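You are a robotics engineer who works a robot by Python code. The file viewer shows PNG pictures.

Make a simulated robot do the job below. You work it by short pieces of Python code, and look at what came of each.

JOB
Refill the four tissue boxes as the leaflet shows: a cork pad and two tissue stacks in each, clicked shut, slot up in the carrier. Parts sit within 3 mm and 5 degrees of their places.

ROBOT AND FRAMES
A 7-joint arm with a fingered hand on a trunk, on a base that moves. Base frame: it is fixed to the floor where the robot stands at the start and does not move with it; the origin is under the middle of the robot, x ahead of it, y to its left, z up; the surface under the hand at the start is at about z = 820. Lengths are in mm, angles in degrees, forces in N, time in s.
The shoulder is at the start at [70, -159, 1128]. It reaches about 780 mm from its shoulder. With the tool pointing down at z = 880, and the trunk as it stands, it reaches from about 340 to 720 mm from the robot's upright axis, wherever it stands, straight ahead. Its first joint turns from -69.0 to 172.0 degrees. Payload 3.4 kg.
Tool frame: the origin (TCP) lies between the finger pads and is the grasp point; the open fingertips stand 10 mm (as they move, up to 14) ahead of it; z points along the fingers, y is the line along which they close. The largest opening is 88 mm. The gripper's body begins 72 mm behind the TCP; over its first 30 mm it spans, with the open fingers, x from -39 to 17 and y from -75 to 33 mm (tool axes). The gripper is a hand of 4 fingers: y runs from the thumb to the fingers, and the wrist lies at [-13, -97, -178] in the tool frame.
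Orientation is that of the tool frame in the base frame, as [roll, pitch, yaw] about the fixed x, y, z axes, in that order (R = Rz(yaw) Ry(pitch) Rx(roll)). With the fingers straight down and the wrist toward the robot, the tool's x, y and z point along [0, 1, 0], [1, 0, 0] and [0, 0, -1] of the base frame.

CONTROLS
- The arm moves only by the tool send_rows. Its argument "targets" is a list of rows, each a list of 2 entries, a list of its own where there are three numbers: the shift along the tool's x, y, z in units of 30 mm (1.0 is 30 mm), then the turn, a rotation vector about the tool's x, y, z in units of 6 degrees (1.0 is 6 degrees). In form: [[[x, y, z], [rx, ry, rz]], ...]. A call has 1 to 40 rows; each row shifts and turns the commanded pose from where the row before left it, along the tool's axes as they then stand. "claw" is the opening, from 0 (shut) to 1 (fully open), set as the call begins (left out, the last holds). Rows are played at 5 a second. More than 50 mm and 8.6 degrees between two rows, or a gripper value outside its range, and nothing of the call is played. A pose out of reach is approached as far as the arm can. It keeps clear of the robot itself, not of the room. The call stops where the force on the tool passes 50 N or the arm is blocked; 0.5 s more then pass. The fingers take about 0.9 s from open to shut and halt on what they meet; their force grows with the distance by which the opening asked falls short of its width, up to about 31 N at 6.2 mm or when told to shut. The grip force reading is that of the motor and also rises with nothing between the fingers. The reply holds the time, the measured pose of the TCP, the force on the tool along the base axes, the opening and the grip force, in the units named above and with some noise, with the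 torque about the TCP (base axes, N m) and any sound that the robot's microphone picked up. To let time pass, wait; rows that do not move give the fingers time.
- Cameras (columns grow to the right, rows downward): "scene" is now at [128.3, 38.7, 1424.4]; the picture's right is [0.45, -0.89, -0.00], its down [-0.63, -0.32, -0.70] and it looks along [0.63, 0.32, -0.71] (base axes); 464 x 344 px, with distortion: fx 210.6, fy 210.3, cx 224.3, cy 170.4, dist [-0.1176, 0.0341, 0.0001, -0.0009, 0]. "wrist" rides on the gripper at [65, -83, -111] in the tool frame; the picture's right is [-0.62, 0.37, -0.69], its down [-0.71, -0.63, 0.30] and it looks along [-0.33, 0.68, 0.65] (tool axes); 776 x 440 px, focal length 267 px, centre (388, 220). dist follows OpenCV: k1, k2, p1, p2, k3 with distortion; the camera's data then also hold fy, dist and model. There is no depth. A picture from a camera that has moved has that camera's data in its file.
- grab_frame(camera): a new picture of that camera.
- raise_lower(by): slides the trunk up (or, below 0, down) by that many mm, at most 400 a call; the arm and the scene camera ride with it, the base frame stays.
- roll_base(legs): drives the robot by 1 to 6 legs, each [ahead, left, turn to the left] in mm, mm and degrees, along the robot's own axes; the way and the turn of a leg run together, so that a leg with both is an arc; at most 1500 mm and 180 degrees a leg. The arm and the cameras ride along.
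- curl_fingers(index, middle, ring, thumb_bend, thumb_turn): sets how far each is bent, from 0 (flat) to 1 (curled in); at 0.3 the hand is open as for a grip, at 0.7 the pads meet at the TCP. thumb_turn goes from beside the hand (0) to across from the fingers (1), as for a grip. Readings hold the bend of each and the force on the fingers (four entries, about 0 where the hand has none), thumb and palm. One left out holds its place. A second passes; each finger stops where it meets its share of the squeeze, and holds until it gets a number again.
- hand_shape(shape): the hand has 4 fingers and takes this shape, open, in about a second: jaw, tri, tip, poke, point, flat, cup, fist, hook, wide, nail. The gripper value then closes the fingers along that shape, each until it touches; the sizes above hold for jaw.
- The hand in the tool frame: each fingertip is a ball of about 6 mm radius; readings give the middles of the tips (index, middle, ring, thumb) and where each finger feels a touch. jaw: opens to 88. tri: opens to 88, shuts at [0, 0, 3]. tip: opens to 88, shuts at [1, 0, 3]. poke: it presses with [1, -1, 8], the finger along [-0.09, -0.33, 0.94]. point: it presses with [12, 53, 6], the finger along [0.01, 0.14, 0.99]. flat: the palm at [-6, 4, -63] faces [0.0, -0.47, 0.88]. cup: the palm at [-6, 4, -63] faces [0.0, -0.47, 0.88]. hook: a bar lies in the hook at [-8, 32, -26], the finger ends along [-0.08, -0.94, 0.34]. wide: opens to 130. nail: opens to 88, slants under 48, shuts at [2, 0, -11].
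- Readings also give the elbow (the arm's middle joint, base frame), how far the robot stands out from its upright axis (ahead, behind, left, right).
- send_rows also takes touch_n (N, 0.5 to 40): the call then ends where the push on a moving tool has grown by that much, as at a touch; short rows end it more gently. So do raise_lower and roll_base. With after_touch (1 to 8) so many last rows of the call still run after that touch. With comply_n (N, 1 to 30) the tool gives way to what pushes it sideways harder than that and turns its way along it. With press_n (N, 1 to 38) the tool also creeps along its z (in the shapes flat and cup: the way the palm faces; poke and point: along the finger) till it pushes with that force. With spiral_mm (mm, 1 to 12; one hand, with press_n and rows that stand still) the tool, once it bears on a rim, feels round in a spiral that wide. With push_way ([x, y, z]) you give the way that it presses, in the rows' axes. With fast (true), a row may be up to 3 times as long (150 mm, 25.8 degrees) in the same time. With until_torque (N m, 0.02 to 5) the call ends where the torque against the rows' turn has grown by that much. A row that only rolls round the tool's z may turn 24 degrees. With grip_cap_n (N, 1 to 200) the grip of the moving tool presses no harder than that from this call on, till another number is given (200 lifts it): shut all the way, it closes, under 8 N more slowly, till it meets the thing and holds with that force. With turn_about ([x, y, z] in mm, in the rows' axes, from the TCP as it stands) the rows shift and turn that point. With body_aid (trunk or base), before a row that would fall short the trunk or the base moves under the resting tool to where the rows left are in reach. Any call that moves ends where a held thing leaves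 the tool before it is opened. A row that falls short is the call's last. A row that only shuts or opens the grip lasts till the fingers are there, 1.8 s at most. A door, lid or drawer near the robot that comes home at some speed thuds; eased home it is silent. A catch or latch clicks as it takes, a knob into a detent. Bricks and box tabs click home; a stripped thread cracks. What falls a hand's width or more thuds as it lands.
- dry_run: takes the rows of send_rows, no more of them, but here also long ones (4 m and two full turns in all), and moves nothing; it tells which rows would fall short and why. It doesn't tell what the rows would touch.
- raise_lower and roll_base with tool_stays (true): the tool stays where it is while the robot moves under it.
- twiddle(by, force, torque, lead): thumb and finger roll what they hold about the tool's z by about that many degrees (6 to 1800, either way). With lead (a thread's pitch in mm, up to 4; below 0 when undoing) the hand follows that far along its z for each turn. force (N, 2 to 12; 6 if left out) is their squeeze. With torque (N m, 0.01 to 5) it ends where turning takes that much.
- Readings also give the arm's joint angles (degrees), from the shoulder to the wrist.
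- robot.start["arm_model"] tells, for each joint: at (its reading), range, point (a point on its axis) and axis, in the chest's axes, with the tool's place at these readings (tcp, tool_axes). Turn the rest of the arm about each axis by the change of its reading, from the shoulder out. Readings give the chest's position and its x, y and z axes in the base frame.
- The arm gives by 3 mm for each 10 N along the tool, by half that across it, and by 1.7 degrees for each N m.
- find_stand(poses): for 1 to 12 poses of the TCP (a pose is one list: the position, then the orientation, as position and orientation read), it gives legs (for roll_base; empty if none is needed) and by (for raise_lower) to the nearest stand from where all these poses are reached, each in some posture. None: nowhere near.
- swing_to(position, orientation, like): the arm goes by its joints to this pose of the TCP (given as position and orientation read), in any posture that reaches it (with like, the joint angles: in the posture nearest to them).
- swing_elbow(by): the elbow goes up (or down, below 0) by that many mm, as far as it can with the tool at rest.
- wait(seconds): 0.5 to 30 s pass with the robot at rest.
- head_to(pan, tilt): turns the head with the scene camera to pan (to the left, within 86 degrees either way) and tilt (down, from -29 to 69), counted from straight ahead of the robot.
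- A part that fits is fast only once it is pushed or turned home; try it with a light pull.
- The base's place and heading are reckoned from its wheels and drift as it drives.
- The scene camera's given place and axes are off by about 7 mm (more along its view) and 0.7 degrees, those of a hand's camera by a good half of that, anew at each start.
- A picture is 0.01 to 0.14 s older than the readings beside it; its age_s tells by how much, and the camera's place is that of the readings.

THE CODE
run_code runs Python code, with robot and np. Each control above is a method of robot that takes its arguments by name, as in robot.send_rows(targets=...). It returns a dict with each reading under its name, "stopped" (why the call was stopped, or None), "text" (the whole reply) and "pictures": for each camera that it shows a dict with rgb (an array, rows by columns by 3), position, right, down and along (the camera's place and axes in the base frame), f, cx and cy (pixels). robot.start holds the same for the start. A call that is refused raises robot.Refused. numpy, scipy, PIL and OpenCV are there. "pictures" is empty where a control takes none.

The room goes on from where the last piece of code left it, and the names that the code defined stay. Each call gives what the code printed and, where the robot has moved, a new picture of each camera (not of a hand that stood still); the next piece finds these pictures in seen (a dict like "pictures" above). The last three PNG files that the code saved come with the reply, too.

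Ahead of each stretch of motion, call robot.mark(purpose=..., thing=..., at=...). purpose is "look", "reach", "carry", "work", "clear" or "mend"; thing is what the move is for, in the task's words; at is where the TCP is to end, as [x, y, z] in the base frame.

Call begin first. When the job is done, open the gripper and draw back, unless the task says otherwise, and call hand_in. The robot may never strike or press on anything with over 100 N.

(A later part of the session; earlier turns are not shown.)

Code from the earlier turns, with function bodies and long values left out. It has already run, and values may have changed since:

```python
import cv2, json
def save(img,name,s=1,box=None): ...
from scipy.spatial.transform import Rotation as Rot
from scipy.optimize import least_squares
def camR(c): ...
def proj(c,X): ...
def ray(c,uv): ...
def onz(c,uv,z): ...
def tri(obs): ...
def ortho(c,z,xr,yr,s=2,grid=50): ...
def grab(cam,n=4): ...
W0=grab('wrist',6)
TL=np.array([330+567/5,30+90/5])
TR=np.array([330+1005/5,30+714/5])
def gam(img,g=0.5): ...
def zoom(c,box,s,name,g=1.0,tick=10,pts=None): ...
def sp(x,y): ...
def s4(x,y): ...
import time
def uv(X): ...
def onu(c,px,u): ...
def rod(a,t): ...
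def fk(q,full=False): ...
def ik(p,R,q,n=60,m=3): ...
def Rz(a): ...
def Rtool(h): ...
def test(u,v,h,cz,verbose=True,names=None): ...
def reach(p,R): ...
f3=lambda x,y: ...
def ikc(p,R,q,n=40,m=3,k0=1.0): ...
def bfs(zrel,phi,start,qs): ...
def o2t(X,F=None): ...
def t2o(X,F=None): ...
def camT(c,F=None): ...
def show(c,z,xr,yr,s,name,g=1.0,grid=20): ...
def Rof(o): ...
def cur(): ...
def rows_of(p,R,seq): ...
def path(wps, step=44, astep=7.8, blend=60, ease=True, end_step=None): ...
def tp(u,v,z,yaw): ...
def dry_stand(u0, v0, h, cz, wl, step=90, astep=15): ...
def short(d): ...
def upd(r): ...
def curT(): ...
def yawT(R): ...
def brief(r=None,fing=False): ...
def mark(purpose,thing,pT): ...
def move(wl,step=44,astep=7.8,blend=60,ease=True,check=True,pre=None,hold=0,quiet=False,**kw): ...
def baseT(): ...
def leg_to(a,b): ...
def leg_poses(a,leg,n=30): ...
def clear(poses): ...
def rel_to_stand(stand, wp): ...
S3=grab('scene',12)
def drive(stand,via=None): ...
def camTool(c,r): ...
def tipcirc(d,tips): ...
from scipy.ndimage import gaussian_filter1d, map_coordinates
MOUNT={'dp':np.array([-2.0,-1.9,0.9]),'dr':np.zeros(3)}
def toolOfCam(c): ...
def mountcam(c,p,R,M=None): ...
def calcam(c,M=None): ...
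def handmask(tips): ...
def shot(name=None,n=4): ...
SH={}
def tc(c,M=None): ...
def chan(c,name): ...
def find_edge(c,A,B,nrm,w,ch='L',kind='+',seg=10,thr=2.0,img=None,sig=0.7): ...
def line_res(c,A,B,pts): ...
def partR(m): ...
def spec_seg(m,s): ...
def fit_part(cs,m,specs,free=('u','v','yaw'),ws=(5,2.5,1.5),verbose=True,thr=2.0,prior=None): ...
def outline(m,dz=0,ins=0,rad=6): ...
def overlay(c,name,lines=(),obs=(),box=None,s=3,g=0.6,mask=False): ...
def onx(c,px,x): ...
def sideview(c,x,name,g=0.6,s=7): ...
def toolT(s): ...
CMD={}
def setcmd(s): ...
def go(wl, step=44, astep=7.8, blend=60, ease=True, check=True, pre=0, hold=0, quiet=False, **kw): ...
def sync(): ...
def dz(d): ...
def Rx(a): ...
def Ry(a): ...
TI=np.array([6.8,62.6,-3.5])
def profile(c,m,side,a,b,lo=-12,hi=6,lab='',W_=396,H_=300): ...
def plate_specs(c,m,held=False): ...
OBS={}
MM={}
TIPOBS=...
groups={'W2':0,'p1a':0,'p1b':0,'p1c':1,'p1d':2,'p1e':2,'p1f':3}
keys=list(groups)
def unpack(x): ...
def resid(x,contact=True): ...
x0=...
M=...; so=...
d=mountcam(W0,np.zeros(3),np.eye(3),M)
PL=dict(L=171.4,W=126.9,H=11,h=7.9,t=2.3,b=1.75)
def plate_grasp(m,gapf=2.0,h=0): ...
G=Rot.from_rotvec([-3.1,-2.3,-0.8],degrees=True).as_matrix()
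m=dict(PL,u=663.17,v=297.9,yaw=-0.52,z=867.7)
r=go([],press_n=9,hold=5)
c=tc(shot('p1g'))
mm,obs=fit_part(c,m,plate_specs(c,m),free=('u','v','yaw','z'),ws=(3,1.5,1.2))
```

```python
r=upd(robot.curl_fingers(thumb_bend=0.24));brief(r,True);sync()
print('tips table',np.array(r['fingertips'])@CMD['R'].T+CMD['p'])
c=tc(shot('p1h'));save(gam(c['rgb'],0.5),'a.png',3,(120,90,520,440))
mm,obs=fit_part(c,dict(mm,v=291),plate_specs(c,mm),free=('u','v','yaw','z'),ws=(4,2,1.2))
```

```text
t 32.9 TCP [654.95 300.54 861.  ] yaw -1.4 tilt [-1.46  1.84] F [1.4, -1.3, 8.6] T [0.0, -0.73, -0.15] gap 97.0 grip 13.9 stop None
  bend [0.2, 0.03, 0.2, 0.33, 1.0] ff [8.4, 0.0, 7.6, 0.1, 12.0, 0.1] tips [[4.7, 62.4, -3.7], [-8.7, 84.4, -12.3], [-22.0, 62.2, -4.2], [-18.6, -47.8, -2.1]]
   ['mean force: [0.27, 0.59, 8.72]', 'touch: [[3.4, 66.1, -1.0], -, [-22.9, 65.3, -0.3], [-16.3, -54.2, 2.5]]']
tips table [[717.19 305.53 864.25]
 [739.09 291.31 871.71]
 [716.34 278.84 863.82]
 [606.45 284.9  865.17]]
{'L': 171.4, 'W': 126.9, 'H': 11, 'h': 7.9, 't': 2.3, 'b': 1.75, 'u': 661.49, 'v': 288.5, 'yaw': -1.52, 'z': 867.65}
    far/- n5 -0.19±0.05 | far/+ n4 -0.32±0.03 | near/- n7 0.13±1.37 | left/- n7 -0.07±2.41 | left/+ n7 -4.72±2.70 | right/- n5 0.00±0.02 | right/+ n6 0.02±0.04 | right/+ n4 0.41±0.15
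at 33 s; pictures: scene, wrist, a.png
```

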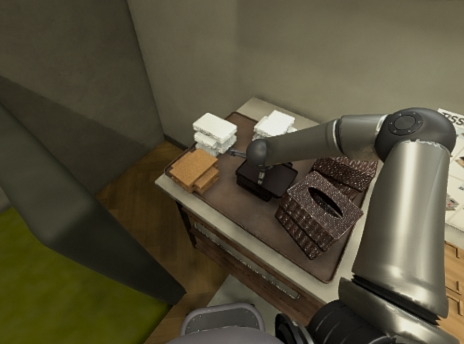

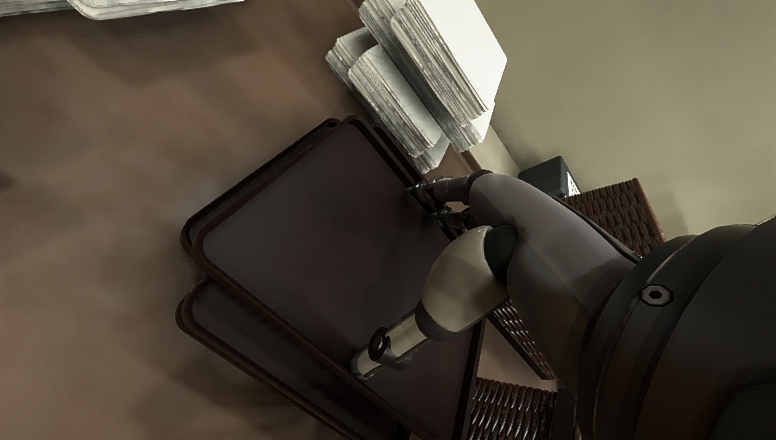

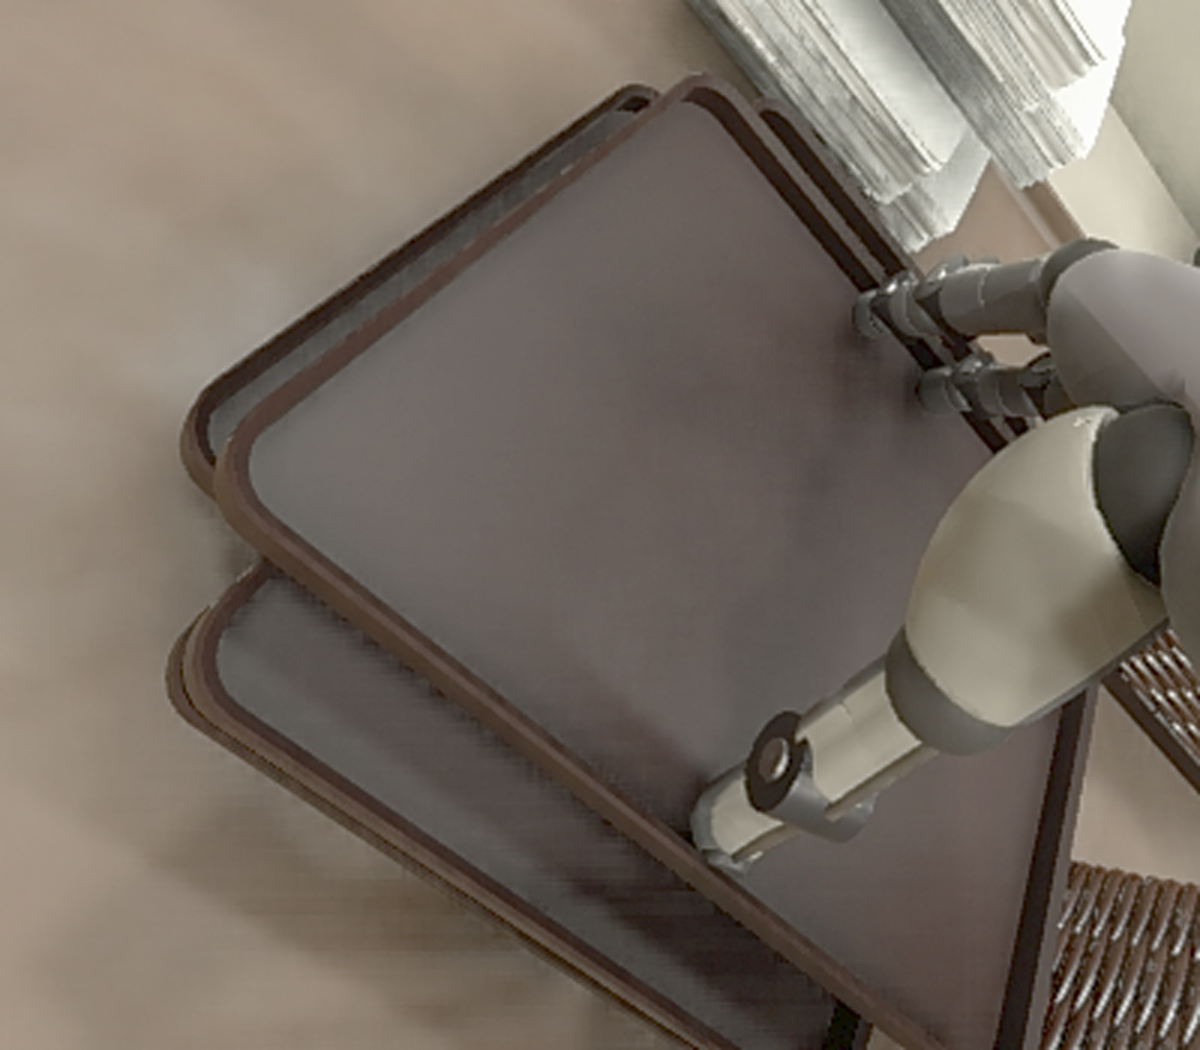

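```python
mark('carry','box base plate',CMD['p']+[0,0,16])
r=go([dz(16)],step=4,hold=3)
c=tc(shot('p1i'));save(gam(c['rgb'],0.5),'a.png',3,(120,90,520,440))
m=dict(mm,z=mm['z']+13,ta=0,tb=0)
mm2,obs=fit_part(c,m,plate_specs(c,m,True),free=('u','v','yaw','z','ta','tb'),ws=(5,2.5,1.2))
overlay(c,'b.png',[outline(mm2,rad=10)],obs,s=3,g=0.45)
```

```text
t 34.8 TCP [655.44 300.82 872.4 ] yaw -0.9 tilt [-3.06  2.15] F [-0.8, -0.4, -1.7] T [0.02, 0.0, 0.02] gap 97.8 grip 7.0 stop None
  bend [0.17, 0.03, 0.17, 0.14, 1.0] ff [5.5, 0.0, 1.5, 0.0, 7.1, 0.1] tips [[7.0, 63.9, -5.3], [-8.7, 84.4, -12.3], [-25.9, 66.1, -6.7], [-23.2, -45.2, -2.1]]
   ['mean force: [0.49, 0.35, -0.68]', 'touch: [[5.1, 69.8, -3.1], -, [-22.9, 71.4, -3.7], [-22.3, -52.5, 1.8]]', "joints allow a turn about the tool's z of: [300.0, -210.0]"]
{'L': 171.4, 'W': 126.9, 'H': 11, 'h': 7.9, 't': 2.3, 'b': 1.75, 'u': 659.57, 'v': 289.34, 'yaw': -1.54, 'z': 884.45, 'ta': 4.26, 'tb': 5.3}
    far/- n4 0.24±0.30 | far/+ n3 -0.26±0.22 | far/+ n3 0.04±0.17 | near/- n7 0.94±1.67 | near/+ n5 -0.01±1.75 | left/- n7 -0.70±1.15 | left/+ n8 0.78±0.78 | right/+ n4 -0.16±0.33 | right/+ n1 0.34±0.00
at 35 s; pictures: scene, wrist, a.png, b.png
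```

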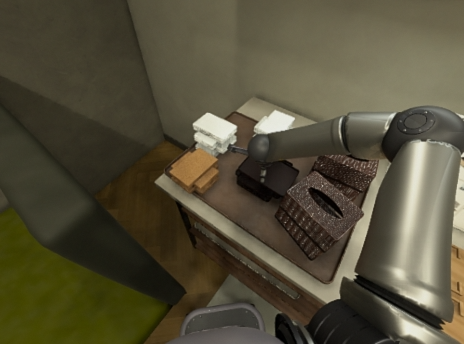

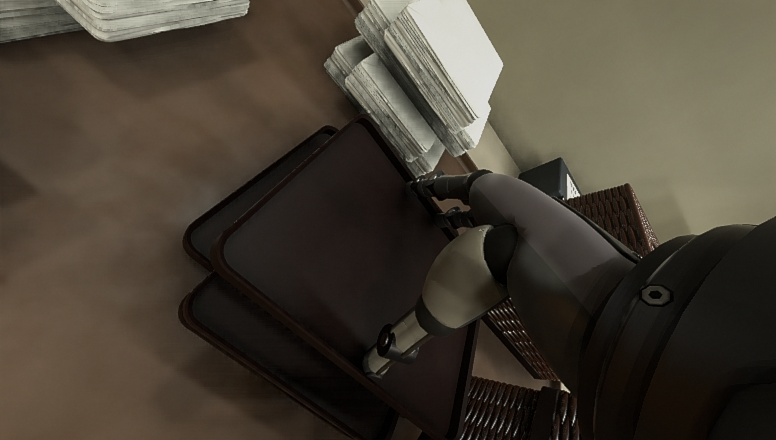

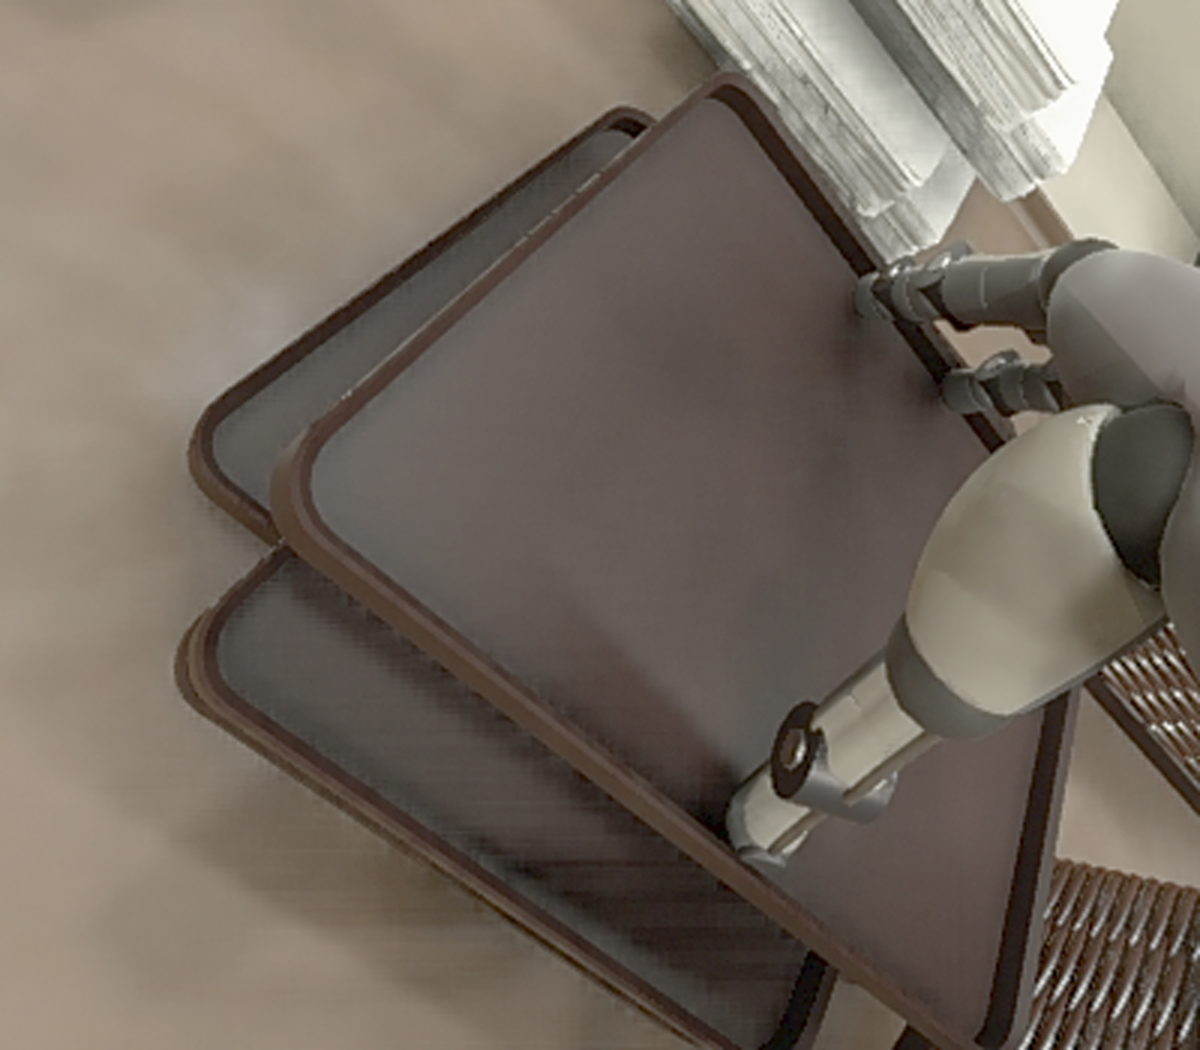

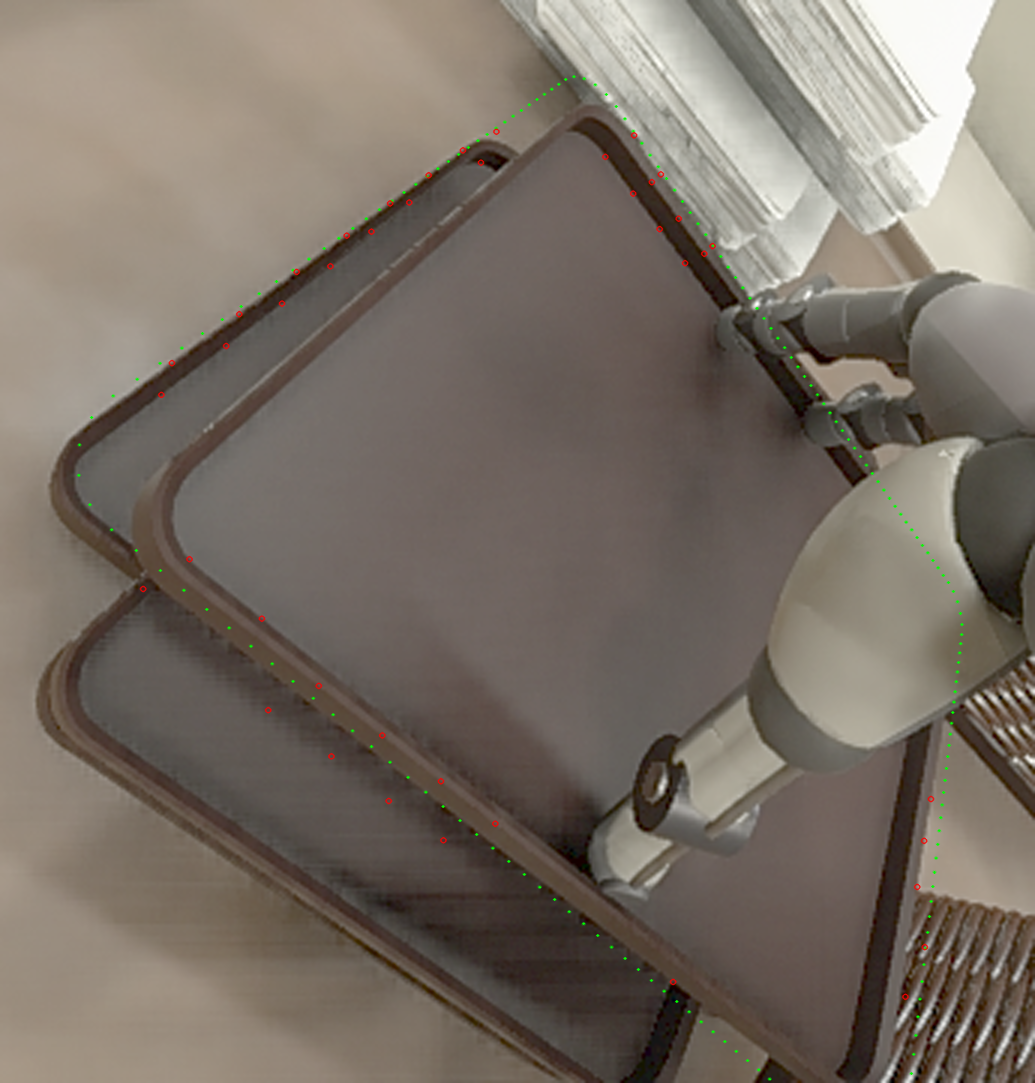

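```python
def edge_score(c,m,specs,grads):
    tot=0
    for s in specs:
        A,B,n=spec_seg(m,s);Pm=A+np.linspace(0,1,16)[:,None]*(B-A)
        U=proj(c,Pm);U2=proj(c,Pm+n);t=U[-1]-U[0];t/=np.linalg.norm(t);nn=np.array([-t[1],t[0]]);nn*=np.sign(nn@(U2[0]-U[0]))
        ok=(U[:,0]>2)&(U[:,1]>2)&(U[:,0]<773)&(U[:,1]<437);U=U[ok]
        if len(U)==0: continue
        U=U[c['mask'][U[:,1].round().astype(int),U[:,0].round().astype(int)]==0]
        if len(U)==0: continue
        gx,gy=grads[s[4]];g=map_coordinates(gx,[U[:,1],U[:,0]],order=1)*nn[0]+map_coordinates(gy,[U[:,1],U[:,0]],order=1)*nn[1]
        g=g if s[3]=='+' else (-g if s[3]=='-' else abs(g))
        tot+=np.tanh(g/3).sum()
    return tot
def from_corners(c,m,px,loc,free=('u','v','yaw','z')):
    # px: picked pixels; loc: (a,b,dz) places on the part (a along the short axis)
    def res(x):
        mm=dict(m,**dict(zip(free,x)));return np.r_[(proj(c,np.array(loc)*[1,1,-1]@partR(mm).T+[mm['u'],mm['v'],mm['z']])-px).ravel(),[(mm[k]-m.get(k,0))*0.02 for k in free]]
    so=least_squares(res,[m.get(k,0) for k in free]);return dict(m,**dict(zip(free,map(float,so.x))))
def coarse(c,m,specfn,rng,n=1500,sig=1.6,seed=0):
    specs=[s for s in specfn(c,m) if s[3] in '+-a']
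    grads={}
    for s in specs:
        if s[4] not in grads:
            im=cv2.GaussianBlur(chan(c,s[4]),(0,0),sig);grads[s[4]]=(np.gradient(im,axis=1),np.gradient(im,axis=0))
    from scipy.optimize import differential_evolution
    ks=list(rng)
    so=differential_evolution(lambda x:-edge_score(c,dict(m,**dict(zip(ks,x))),specs,grads),[(m.get(k,0)-rng[k],m.get(k,0)+rng[k]) for k in ks],popsize=12,maxiter=35,seed=seed,polish=False,tol=0.002)
    return dict(m,**dict(zip(ks,map(float,so.x))))
r=upd(robot.wait(seconds=1.0));brief(r,True)
c=tc(shot('p1j'))
t0=time.time()
m=dict(PL,u=662,v=281,yaw=-4,z=878,ta=0,tb=0)
m=coarse(c,m,plate_specs,dict(u=6,v=8,yaw=5,z=4,ta=4,tb=2));print(m,time.time()-t0)
mm2,obs=fit_part(c,m,plate_specs(c,m),free=('u','v','yaw','z','ta','tb'),ws=(2,1.2,1.2))
overlay(c,'b.png',[outline(mm2,rad=10)],obs,s=3,g=0.45)
```

```text
t 35.8 TCP [655.44 300.82 872.3 ] yaw -0.9 tilt [-3.06  2.15] F [-0.5, 0.3, -0.8] T [-0.01, 0.01, -0.02] gap 97.8 grip 6.7 stop None
  bend [0.18, 0.03, 0.17, 0.14, 1.0] ff [5.6, 0.0, 1.4, 0.0, 7.0, 0.0] tips [[7.0, 63.9, -5.3], [-8.7, 84.4, -12.3], [-25.9, 66.1, -6.7], [-23.2, -45.2, -2.1]]
   ['mean force: [-0.23, 0.16, -0.3]', 'touch: [[3.6, 70.6, -2.9], -, [-23.3, 71.0, -4.4], [-22.0, -51.5, 1.7]]']
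{'L': 171.4, 'W': 126.9, 'H': 11, 'h': 7.9, 't': 2.3, 'b': 1.75, 'u': 660.3969108791185, 'v': 288.996839254761, 'yaw': -1.8326824414482363, 'z': 879.7276680561911, 'ta': 3.8744922871814564, 'tb': 1.9925407066966532} 14.291346073150635
{'L': 171.4, 'W': 126.9, 'H': 11, 'h': 7.9, 't': 2.3, 'b': 1.75, 'u': 661.53, 'v': 289.96, 'yaw': -1.05, 'z': 880.73, 'ta': 3.64, 'tb': 2.65}
    far/- n4 0.23±0.08 | far/+ n4 -0.11±0.06 | near/- n9 -0.04±1.44 | left/- n6 -1.53±0.96 | left/+ n8 0.04±0.12 | right/- n5 0.15±0.07 | right/+ n6 -0.17±0.08 | right/+ n3 0.05±0.05
at 36 s; pictures: scene, wrist, b.png
```

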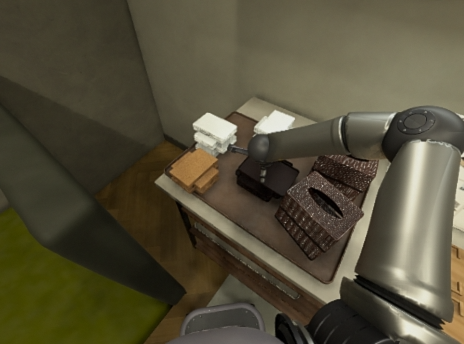

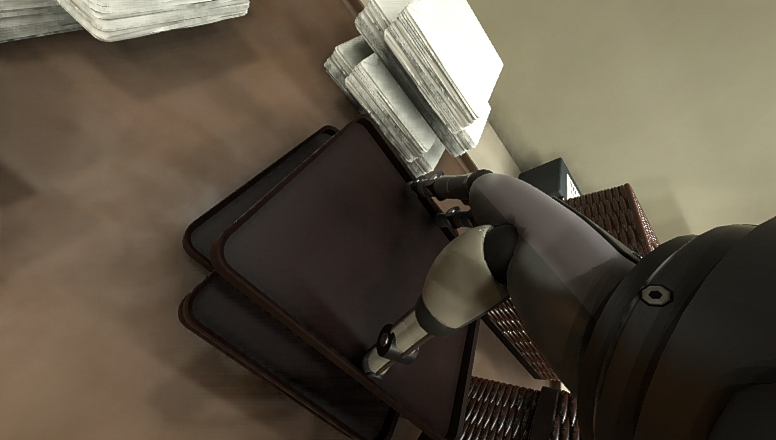

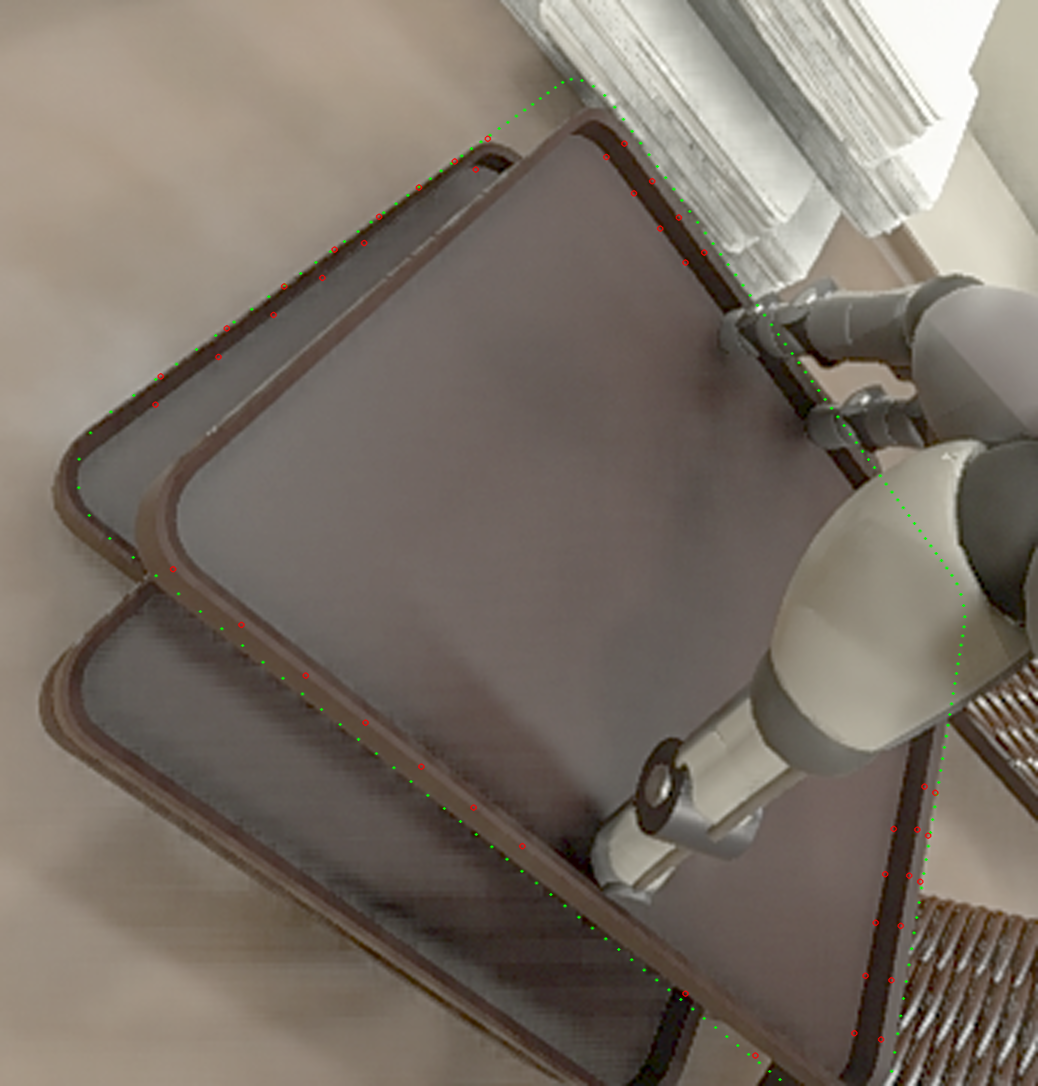

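```python
def from_lines(c,m,picks,free):
    def res(x):
        mm=dict(m,**dict(zip(free,x)));return np.concatenate([line_res(c,*spec_seg(mm,s+('-','L',-40,40))[:2],np.array(p,float)) for s,p in picks]+[[(mm[k]-m.get(k,0))*0.1 for k in free]])
    so=least_squares(res,[m.get(k,0) for k in free]);return dict(m,**dict(zip(free,map(float,so.x))))
k3=lambda *p:[(120+x/3-0.33,90+y/3-0.33) for x,y in p]
m=dict(PL,u=662,v=281,yaw=-4,z=878,ta=0,tb=0)
F6=('u','v','yaw','z','ta','tb')
m=from_lines(c,m,[(('left','h','t'),k3((340,428),(665,135))),(('near','b','t'),k3((335,535),(700,830))),(('far','h','t'),k3((728,112),(850,275))),(('right','h','t'),k3((1043,720),(980,1025)))],F6);print(m)
sp_=[s for s in plate_specs(c,m) if not(s[0]=='left' and s[3]=='+')]
mm2,obs=fit_part(c,m,sp_,free=F6,ws=(1.5,1.2,1.2))
overlay(c,'b.png',[outline(mm2,rad=10)],obs,s=3,g=0.45)
```

```text
{'L': 171.4, 'W': 126.9, 'H': 11, 'h': 7.9, 't': 2.3, 'b': 1.75, 'u': 665.4446029074104, 'v': 282.37060802849385, 'yaw': -0.12670702116775343, 'z': 874.9932524593348, 'ta': 3.9537069464483574, 'tb': 1.637236076818696}
{'L': 171.4, 'W': 126.9, 'H': 11, 'h': 7.9, 't': 2.3, 'b': 1.75, 'u': 665.63, 'v': 282.85, 'yaw': 0.23, 'z': 876.39, 'ta': 4.42, 'tb': 1.8}
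    far/- n4 0.05±0.05 | far/+ n4 -0.05±0.02 | near/- n3 0.03±0.05 | left/- n9 -0.00±0.03 | right/- n5 -0.06±0.03 | right/+ n6 -0.07±0.07 | right/+ n3 0.36±0.02
at 36 s; pictures: b.png
```

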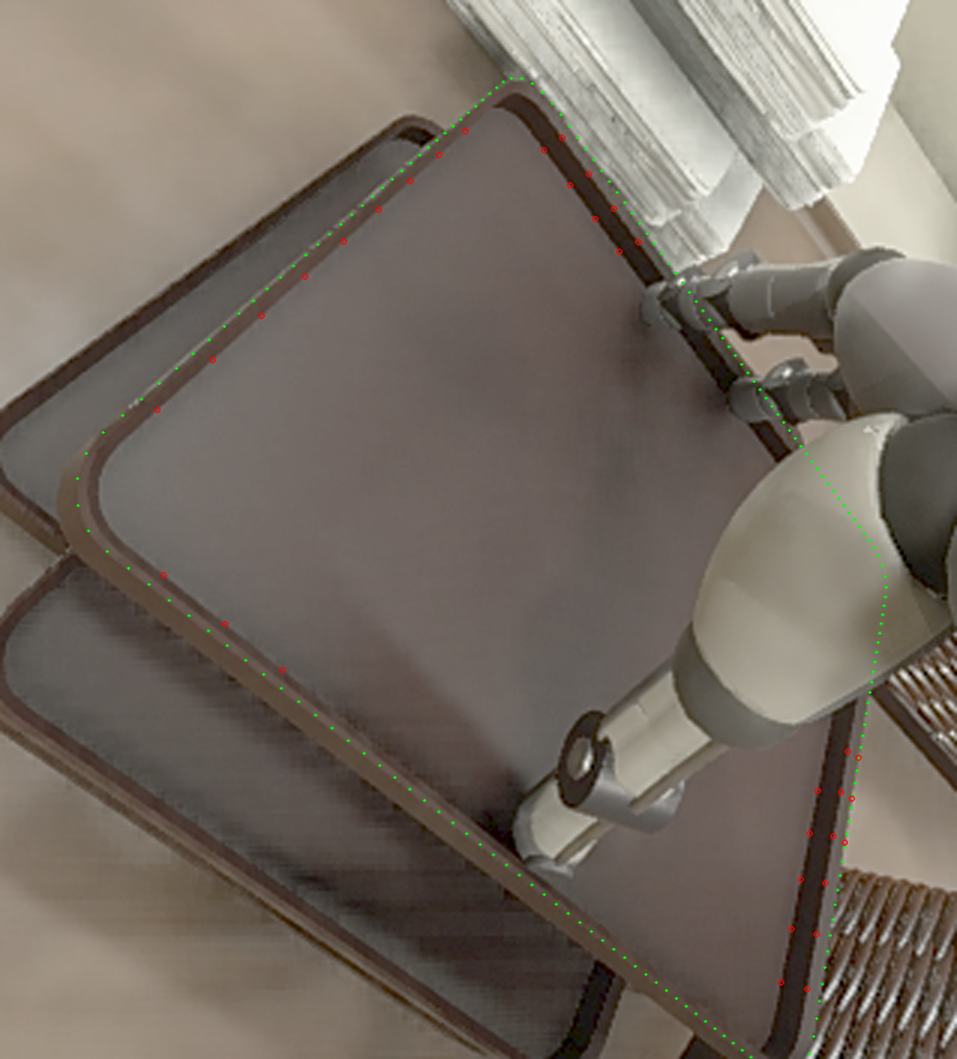

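```python
def inhand(s,m):
    p,R=toolT(s);return R.T@(np.array([m['u'],m['v'],m['z']])-p),R.T@partR(m)
def tips_in_part(h,tips): return (np.array(tips)-h[0])@h[1]
def tool_for(h,u,v,z,yaw):
    R=Rz(yaw)@h[1].T;return (np.array([u,v,z],float)-R@h[0],R)
def part_from(h,p,R,base):
    Rp=R@h[1];c=p+R@h[0];yaw=np.degrees(np.arctan2(Rp[1,0],Rp[0,0]));rv=Rot.from_matrix(Rz(-yaw)@Rp).as_rotvec(degrees=True)
    return dict(base,u=c[0],v=c[1],z=c[2],yaw=yaw+rv[2],ta=rv[0],tb=rv[1])
H=inhand(SH['p1j'],mm2);print(H[0],tips_in_part(H,r['fingertips']))
sync()
w=tool_for(H,660,290,930,0)
mark('carry','box base plate',w[0])
r=go([dz(15),w],step=14,blend=10,hold=2)
s=shot('p1k');c=tc(s);m=part_from(H,*toolT(s),PL)
mm3,obs=fit_part(c,m,[q for q in plate_specs(c,m) if not(q[0]=='left' and q[3]=='+')],free=F6,ws=(2.5,1.5,1.2))
overlay(c,'b.png',[outline(mm3,rad=10)],obs,s=3,g=0.45)
H=inhand(s,mm3);print(H[0],tips_in_part(H,r['fingertips']))
```

```text
[-18.41  10.33  -4.96] [[ 54.09  24.2   -1.86]
 [ 74.41   8.34   5.3 ]
 [ 55.62  -8.66   0.79]
 [-55.67  -3.67  -1.43]]
t 37.6 TCP [649.46 309.14 925.5 ] yaw -1.5 tilt [-1.16 -2.17] F [0.2, -0.2, 0.3] T [0.0, 0.0, 0.02] gap 97.8 grip 7.4 stop None
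  bend [0.18, 0.03, 0.17, 0.13, 1.0] ff [5.5, 0.0, 1.4, 0.0, 7.0, 0.0] tips [[7.0, 63.9, -5.3], [-8.7, 84.4, -12.3], [-25.9, 66.1, -6.7], [-22.6, -44.9, -2.8]]
   ['mean force: [-0.2, -0.34, -0.25]', 'touch: [[4.0, 70.1, -2.7], -, [-23.1, 71.0, -4.8], [-21.7, -52.0, 2.2]]', "joints allow a turn about the tool's z of: [130.0, -70.0]"]
{'L': 171.4, 'W': 126.9, 'H': 11, 'h': 7.9, 't': 2.3, 'b': 1.75, 'u': 658.97, 'v': 291.84, 'z': 929.88, 'yaw': -0.22, 'ta': 0.32, 'tb': 0.15}
    far/- n4 0.05±0.01 | far/+ n4 -0.06±0.01 | near/- n9 0.01±0.03 | left/- n10 -0.03±0.56 | right/- n5 -0.02±0.03 | right/+ n6 -0.00±0.01 | right/+ n1 0.18±0.00
[-18.41  10.09  -5.11] [[ 54.29  24.29  -1.91]
 [ 74.61   8.48   5.36]
 [ 55.87  -8.56   0.85]
 [-55.1   -3.15  -1.09]]
at 38 s; pictures: scene, wrist, b.png
```

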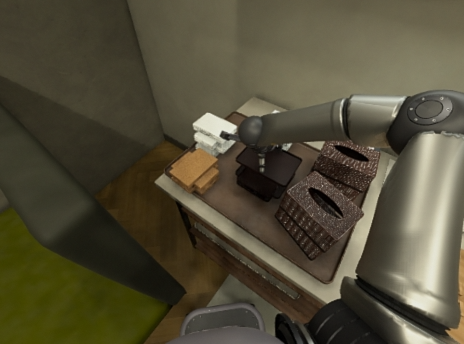

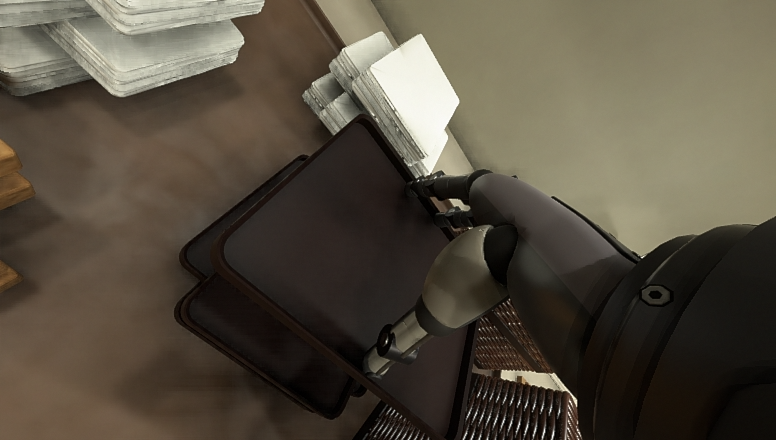

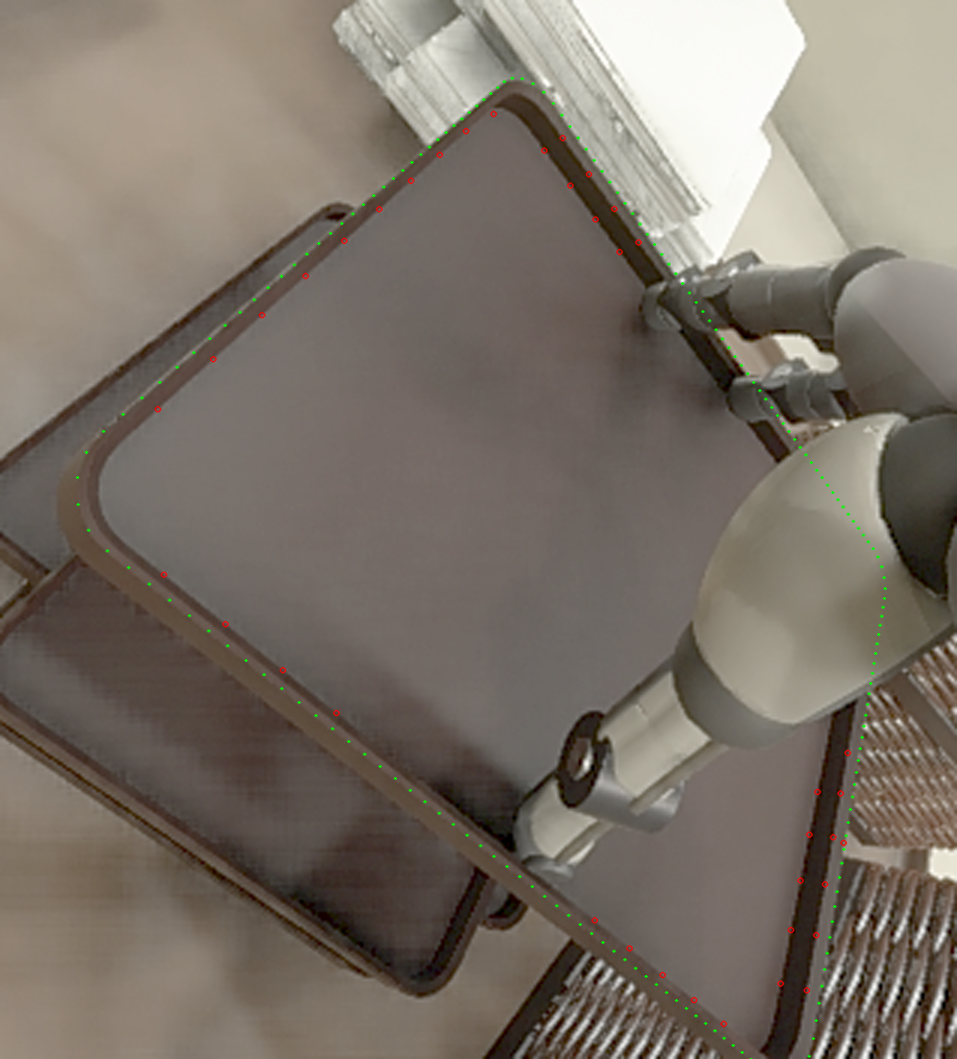

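```python
CAR=dict(u=628,v=-317,yaw=0,z=836,pu=162,pv=212,iu=131,iv=176,bw=6,bl=27,bh=6,eu=155,ev=205)
def car_segs(m,board=True):
    S=[];Rm=Rz(m['yaw']);c0=np.array([m['u'],m['v'],m['z']])
    def add(A,B,n,kind,ch,tag): S.append((c0+Rm@A,c0+Rm@B,Rm@np.array(n,float),kind,ch,tag))
    for a in(-1,1):
      for b in(-1,1):
        for sa in(-1,1):
          for sb in(-1,1):
            u0=a*m['pu']/2+sa*m['iu']/2;v0=b*m['pv']/2+sb*m['iv']/2;bw=m['bw'];bl=m['bl']
            add([u0,v0-sb*4,0],[u0,v0-sb*(bl-3),0],[-sa,0,0],'-','L','ui')
            add([u0+sa*bw,v0-sb*3,0],[u0+sa*bw,v0-sb*(bl-3),0],[sa,0,0],'-','L','uo')
            add([u0-sa*4,v0,0],[u0-sa*(bl-3),v0,0],[0,-sb,0],'-','L','vi')
            add([u0+sa*3,v0+sb*bw,0],[u0-sa*(bl-3),v0+sb*bw,0],[0,sb,0],'-','L','vo')
    if board:
      for s in(-1,1):
        for a,b in((-165,-60),(60,165)): add([s*m['eu'],a,-m['bh']],[s*m['eu'],b,-m['bh']],[s,0,0],'-','RB','eu')
        for a,b in((-115,-50),(50,115)): add([a,s*m['ev'],-m['bh']],[b,s*m['ev'],-m['bh']],[0,s,0],'-','RB','ev')
    return S
def fit_car(cs,m,free=('u','v','yaw'),ws=(3,1.5,1.2),verbose=True,board=True,maxd=520):
    if isinstance(cs,dict): cs=[cs]
    m=dict(m);m0=dict(m);imgs=[{k:chan(c,k) for k in('L','RB')} for c in cs]
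    for w in ws:
        obs=[]
        for c,im in zip(cs,imgs):
            for i,(A,B,n,kind,ch,tag) in enumerate(car_segs(m,board)):
                if np.linalg.norm(A-c['position'])>maxd: continue
                pts=find_edge(c,A,B,n,w,ch,kind,img=im[ch],thr=2.0,seg=10 if tag[0]!='e' else 20)
                if pts: obs.append((c,i,np.array(pts)))
        def res(x):
            mm=dict(m,**dict(zip(free,x)));S=car_segs(mm,board)
            return np.concatenate([line_res(c,S[i][0],S[i][1],p) for c,i,p in obs]+[[(mm[k]-m0[k])*0.01 for k in free]])
        so=least_squares(res,[m[k] for k in free],loss='soft_l1' if w>2 else 'cauchy',f_scale=0.4);m.update(zip(free,map(float,so.x)))
    if verbose:
        S=car_segs(m,board);print({k:round(m[k],2) for k in free},'n',sum(len(p) for _,_,p in obs),'mad %.2f'%np.median(abs(so.fun)))
        print('   ',{t:(lambda a:(len(a),round(float(np.median(a)),2)))(np.concatenate([line_res(c,S[i][0],S[i][1],p)*np.sign(line_res(c,S[i][0],S[i][1],proj(c,S[i][0]+S[i][2]))) for c,i,p in obs if S[i][5]==t])) for t in sorted({S[i][5] for _,i,_ in obs})})
    return m,obs
def car_lines(m): return [np.concatenate([np.linspace(A,B,int(np.linalg.norm(B-A)/3)+2) for A,B,*_ in car_segs(m)])]
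c0,c1=tc(SH['W0']),tc(SH['W1'])
print(c0['position'],c1['position'])
show(c1,836,(450,800),(-550,-200),4,'a.png');show(c0,836,(450,800),(-550,-90),3,'b.png')
X,e=tri([(W0,TL),(S3,(135.5,55.3))]);print('leaflet TL',uv(X),e)
X,e=tri([(W0,TR),(S3,(235,37.5))]);print('leaflet TR',uv(X),e)
```

```text
[ 391.81   99.65 1258.65] [ 458.79 -246.02 1154.56]
leaflet TL [[ 987.91  -62.8  1091.77]] [array([ 0. , -0.1]), array([0., 0.])]
leaflet TR [[1002.91 -482.03 1086.01]] [array([ 0.1, -0.1]), array([0. , 0.1])]
at 38 s; pictures: a.png, b.png
```

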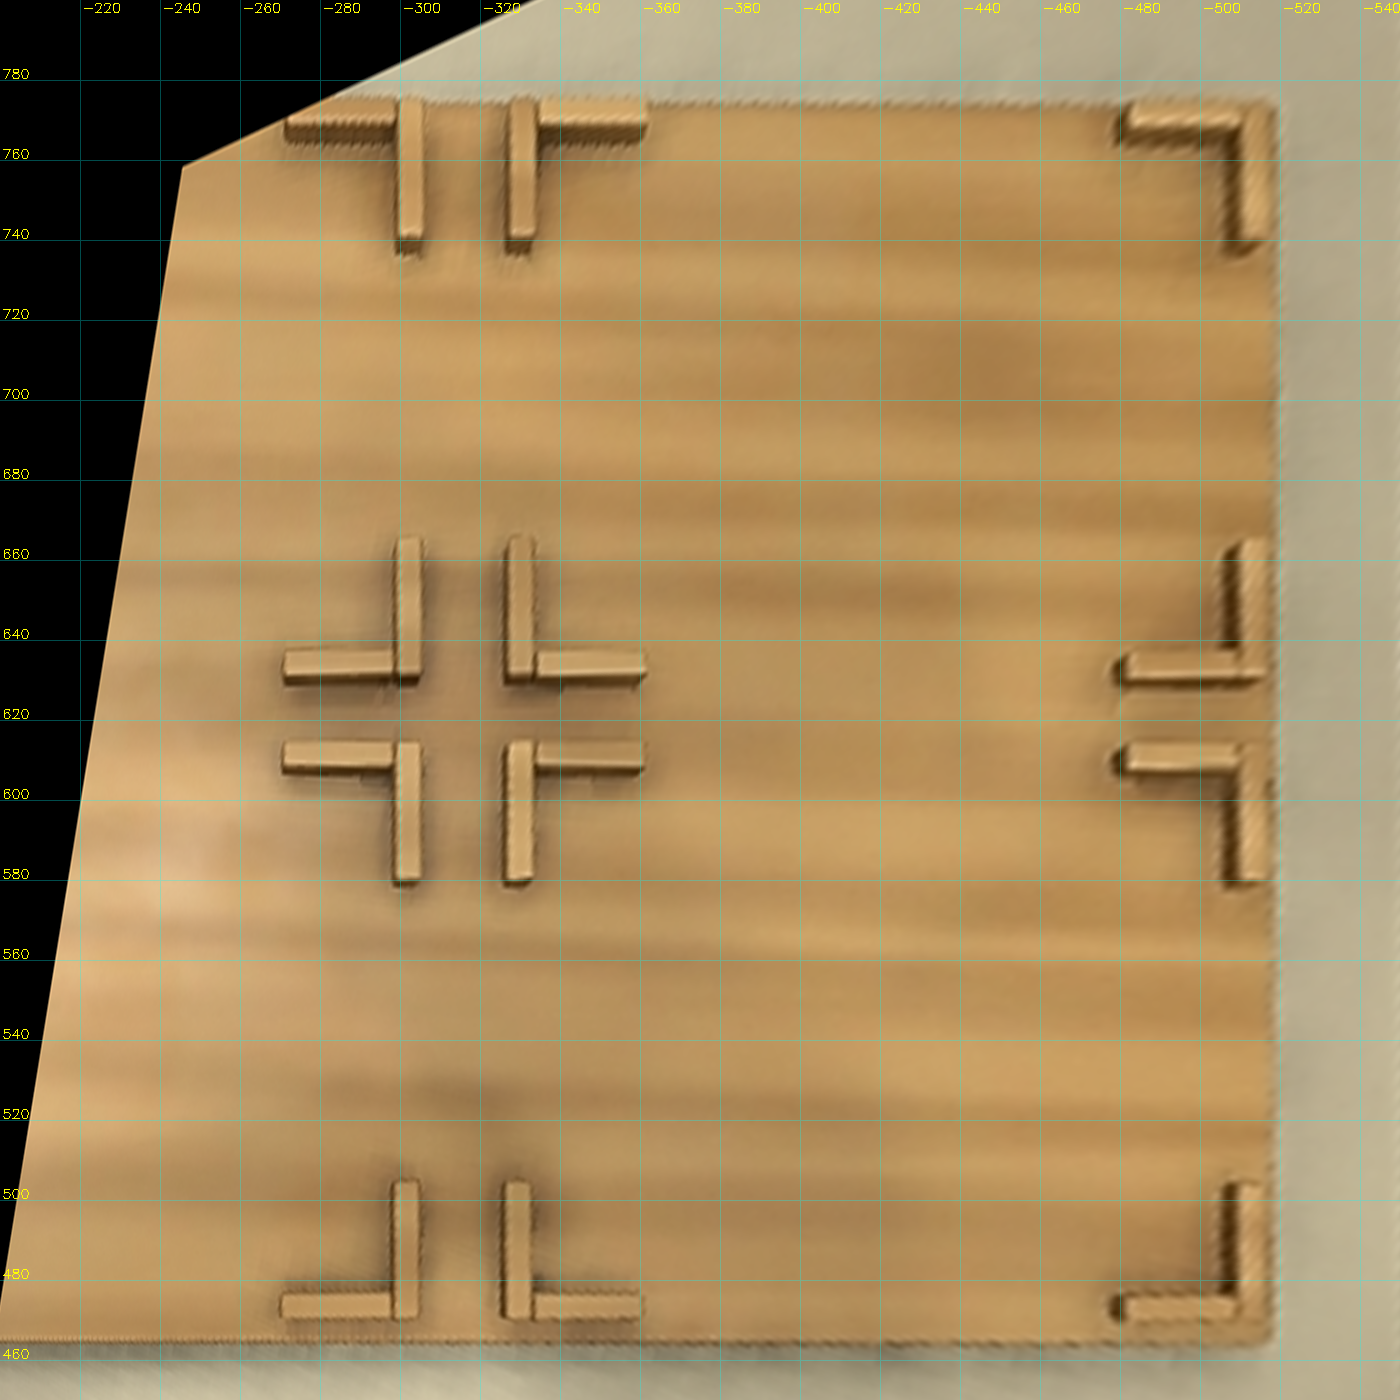

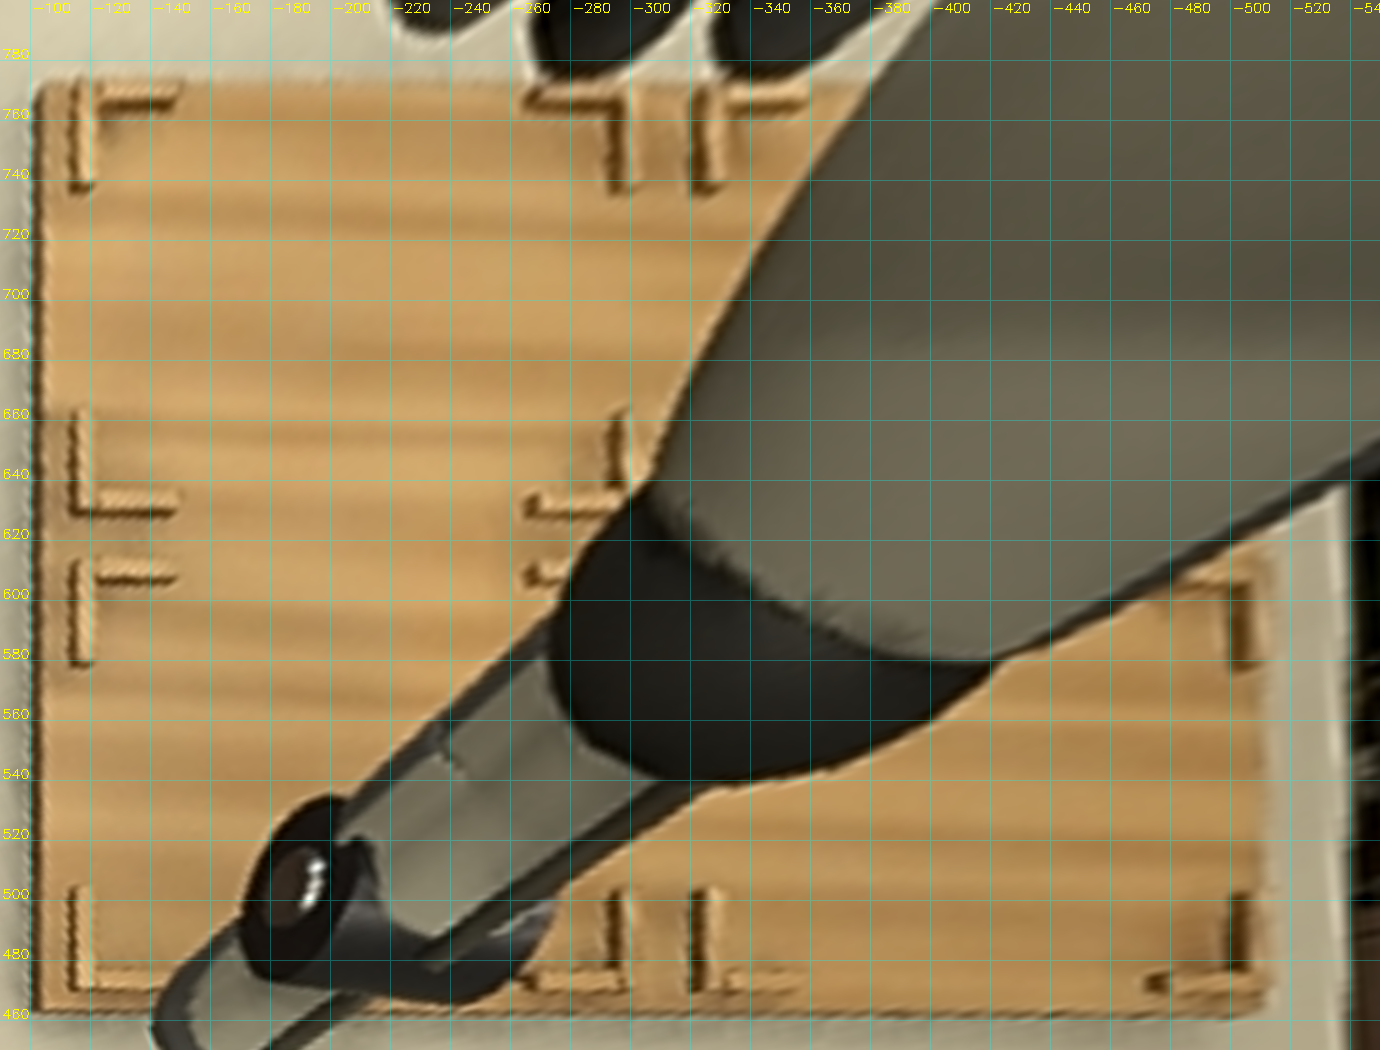

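```python
def car_segs(m,board=True):
    S=[];Rm=partR(m);c0=np.array([m['u'],m['v'],m['z']])
    def add(A,B,n,kind,ch,tag): S.append((c0+Rm@A,c0+Rm@B,Rm@np.array(n,float),kind,ch,tag))
    for a in(-1,1):
      for b in(-1,1):
        for sa in(-1,1):
          for sb in(-1,1):
            u0=a*m['pu']/2+sa*m['iu']/2;v0=b*m['pv']/2+sb*m['iv']/2;bw=m['bw'];bl=m['bl']
            add([u0,v0-sb*4,0],[u0,v0-sb*(bl-3),0],[-sa,0,0],'-','L','ui')
            add([u0+sa*bw,v0-sb*3,0],[u0+sa*bw,v0-sb*(bl-3),0],[sa,0,0],'-','L','uo')
            add([u0-sa*4,v0,0],[u0-sa*(bl-3),v0,0],[0,-sb,0],'-','L','vi')
            add([u0+sa*3,v0+sb*bw,0],[u0-sa*(bl-3),v0+sb*bw,0],[0,sb,0],'-','L','vo')
    if board:
      for s in(-1,1):
        for a,b in((-165,-60),(60,165)): add([s*m['eu'],a,-m['bh']],[s*m['eu'],b,-m['bh']],[s,0,0],'-','RB','eu')
        for a,b in((-115,-50),(50,115)): add([a,s*m['ev'],-m['bh']],[b,s*m['ev'],-m['bh']],[0,s,0],'-','RB','ev')
    return S
CAR=dict(u=622.7,v=-316,yaw=-0.2,z=836,pu=161,pv=211,iu=131.5,iv=176.5,bw=5.6,bl=27,bh=5,eu=157,ev=207,ta=0,tb=0)
m1,obs=fit_car(c1,CAR,free=('u','v','yaw','pu','pv','iu','iv','bw','eu','ev'),ws=(2,1.5,1.2))
m1t,obs=fit_car(c1,m1,free=('u','v','yaw','pu','pv','iu','iv','bw','eu','ev','ta','tb'),ws=(1.2,1.2))
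m0,obs0=fit_car(c0,dict(m1t,u=622,v=-312,z=833,ta=0,tb=0),free=('u','v','yaw','z','ta','tb'),ws=(4,2.5,2),maxd=900)
overlay(c1,'a.png',car_lines(m1t),obs,box=(0,0,380,380),s=3,g=1)
```

```text
{'u': 622.88, 'v': -315.97, 'yaw': -0.21, 'pu': 160.64, 'pv': 210.54, 'iu': 132.07, 'iv': 176.83, 'bw': 5.76, 'eu': 158.51, 'ev': 206.72} n 111 mad 0.08
    {'eu': (7, -0.12), 'ev': (6, 0.0), 'ui': (23, 0.05), 'uo': (18, 0.04), 'vi': (24, -0.06), 'vo': (33, -0.01)}
{'u': 622.86, 'v': -315.97, 'yaw': -0.22, 'pu': 160.62, 'pv': 210.35, 'iu': 132.06, 'iv': 176.65, 'bw': 5.76, 'eu': 158.49, 'ev': 206.52, 'ta': -0.06, 'tb': 0.01} n 111 mad 0.08
    {'eu': (7, -0.13), 'ev': (6, 0.0), 'ui': (23, 0.02), 'uo': (18, 0.06), 'vi': (24, -0.06), 'vo': (33, -0.0)}
{'u': 621.8, 'v': -312.65, 'yaw': -0.06, 'z': 835.47, 'ta': 0.47, 'tb': 1.13} n 59 mad 0.16
    {'eu': (8, 0.12), 'ev': (7, 0.17), 'ui': (15, -0.12), 'uo': (13, -0.17), 'vi': (9, 0.12), 'vo': (7, 0.11)}
at 38 s; pictures: a.png
```

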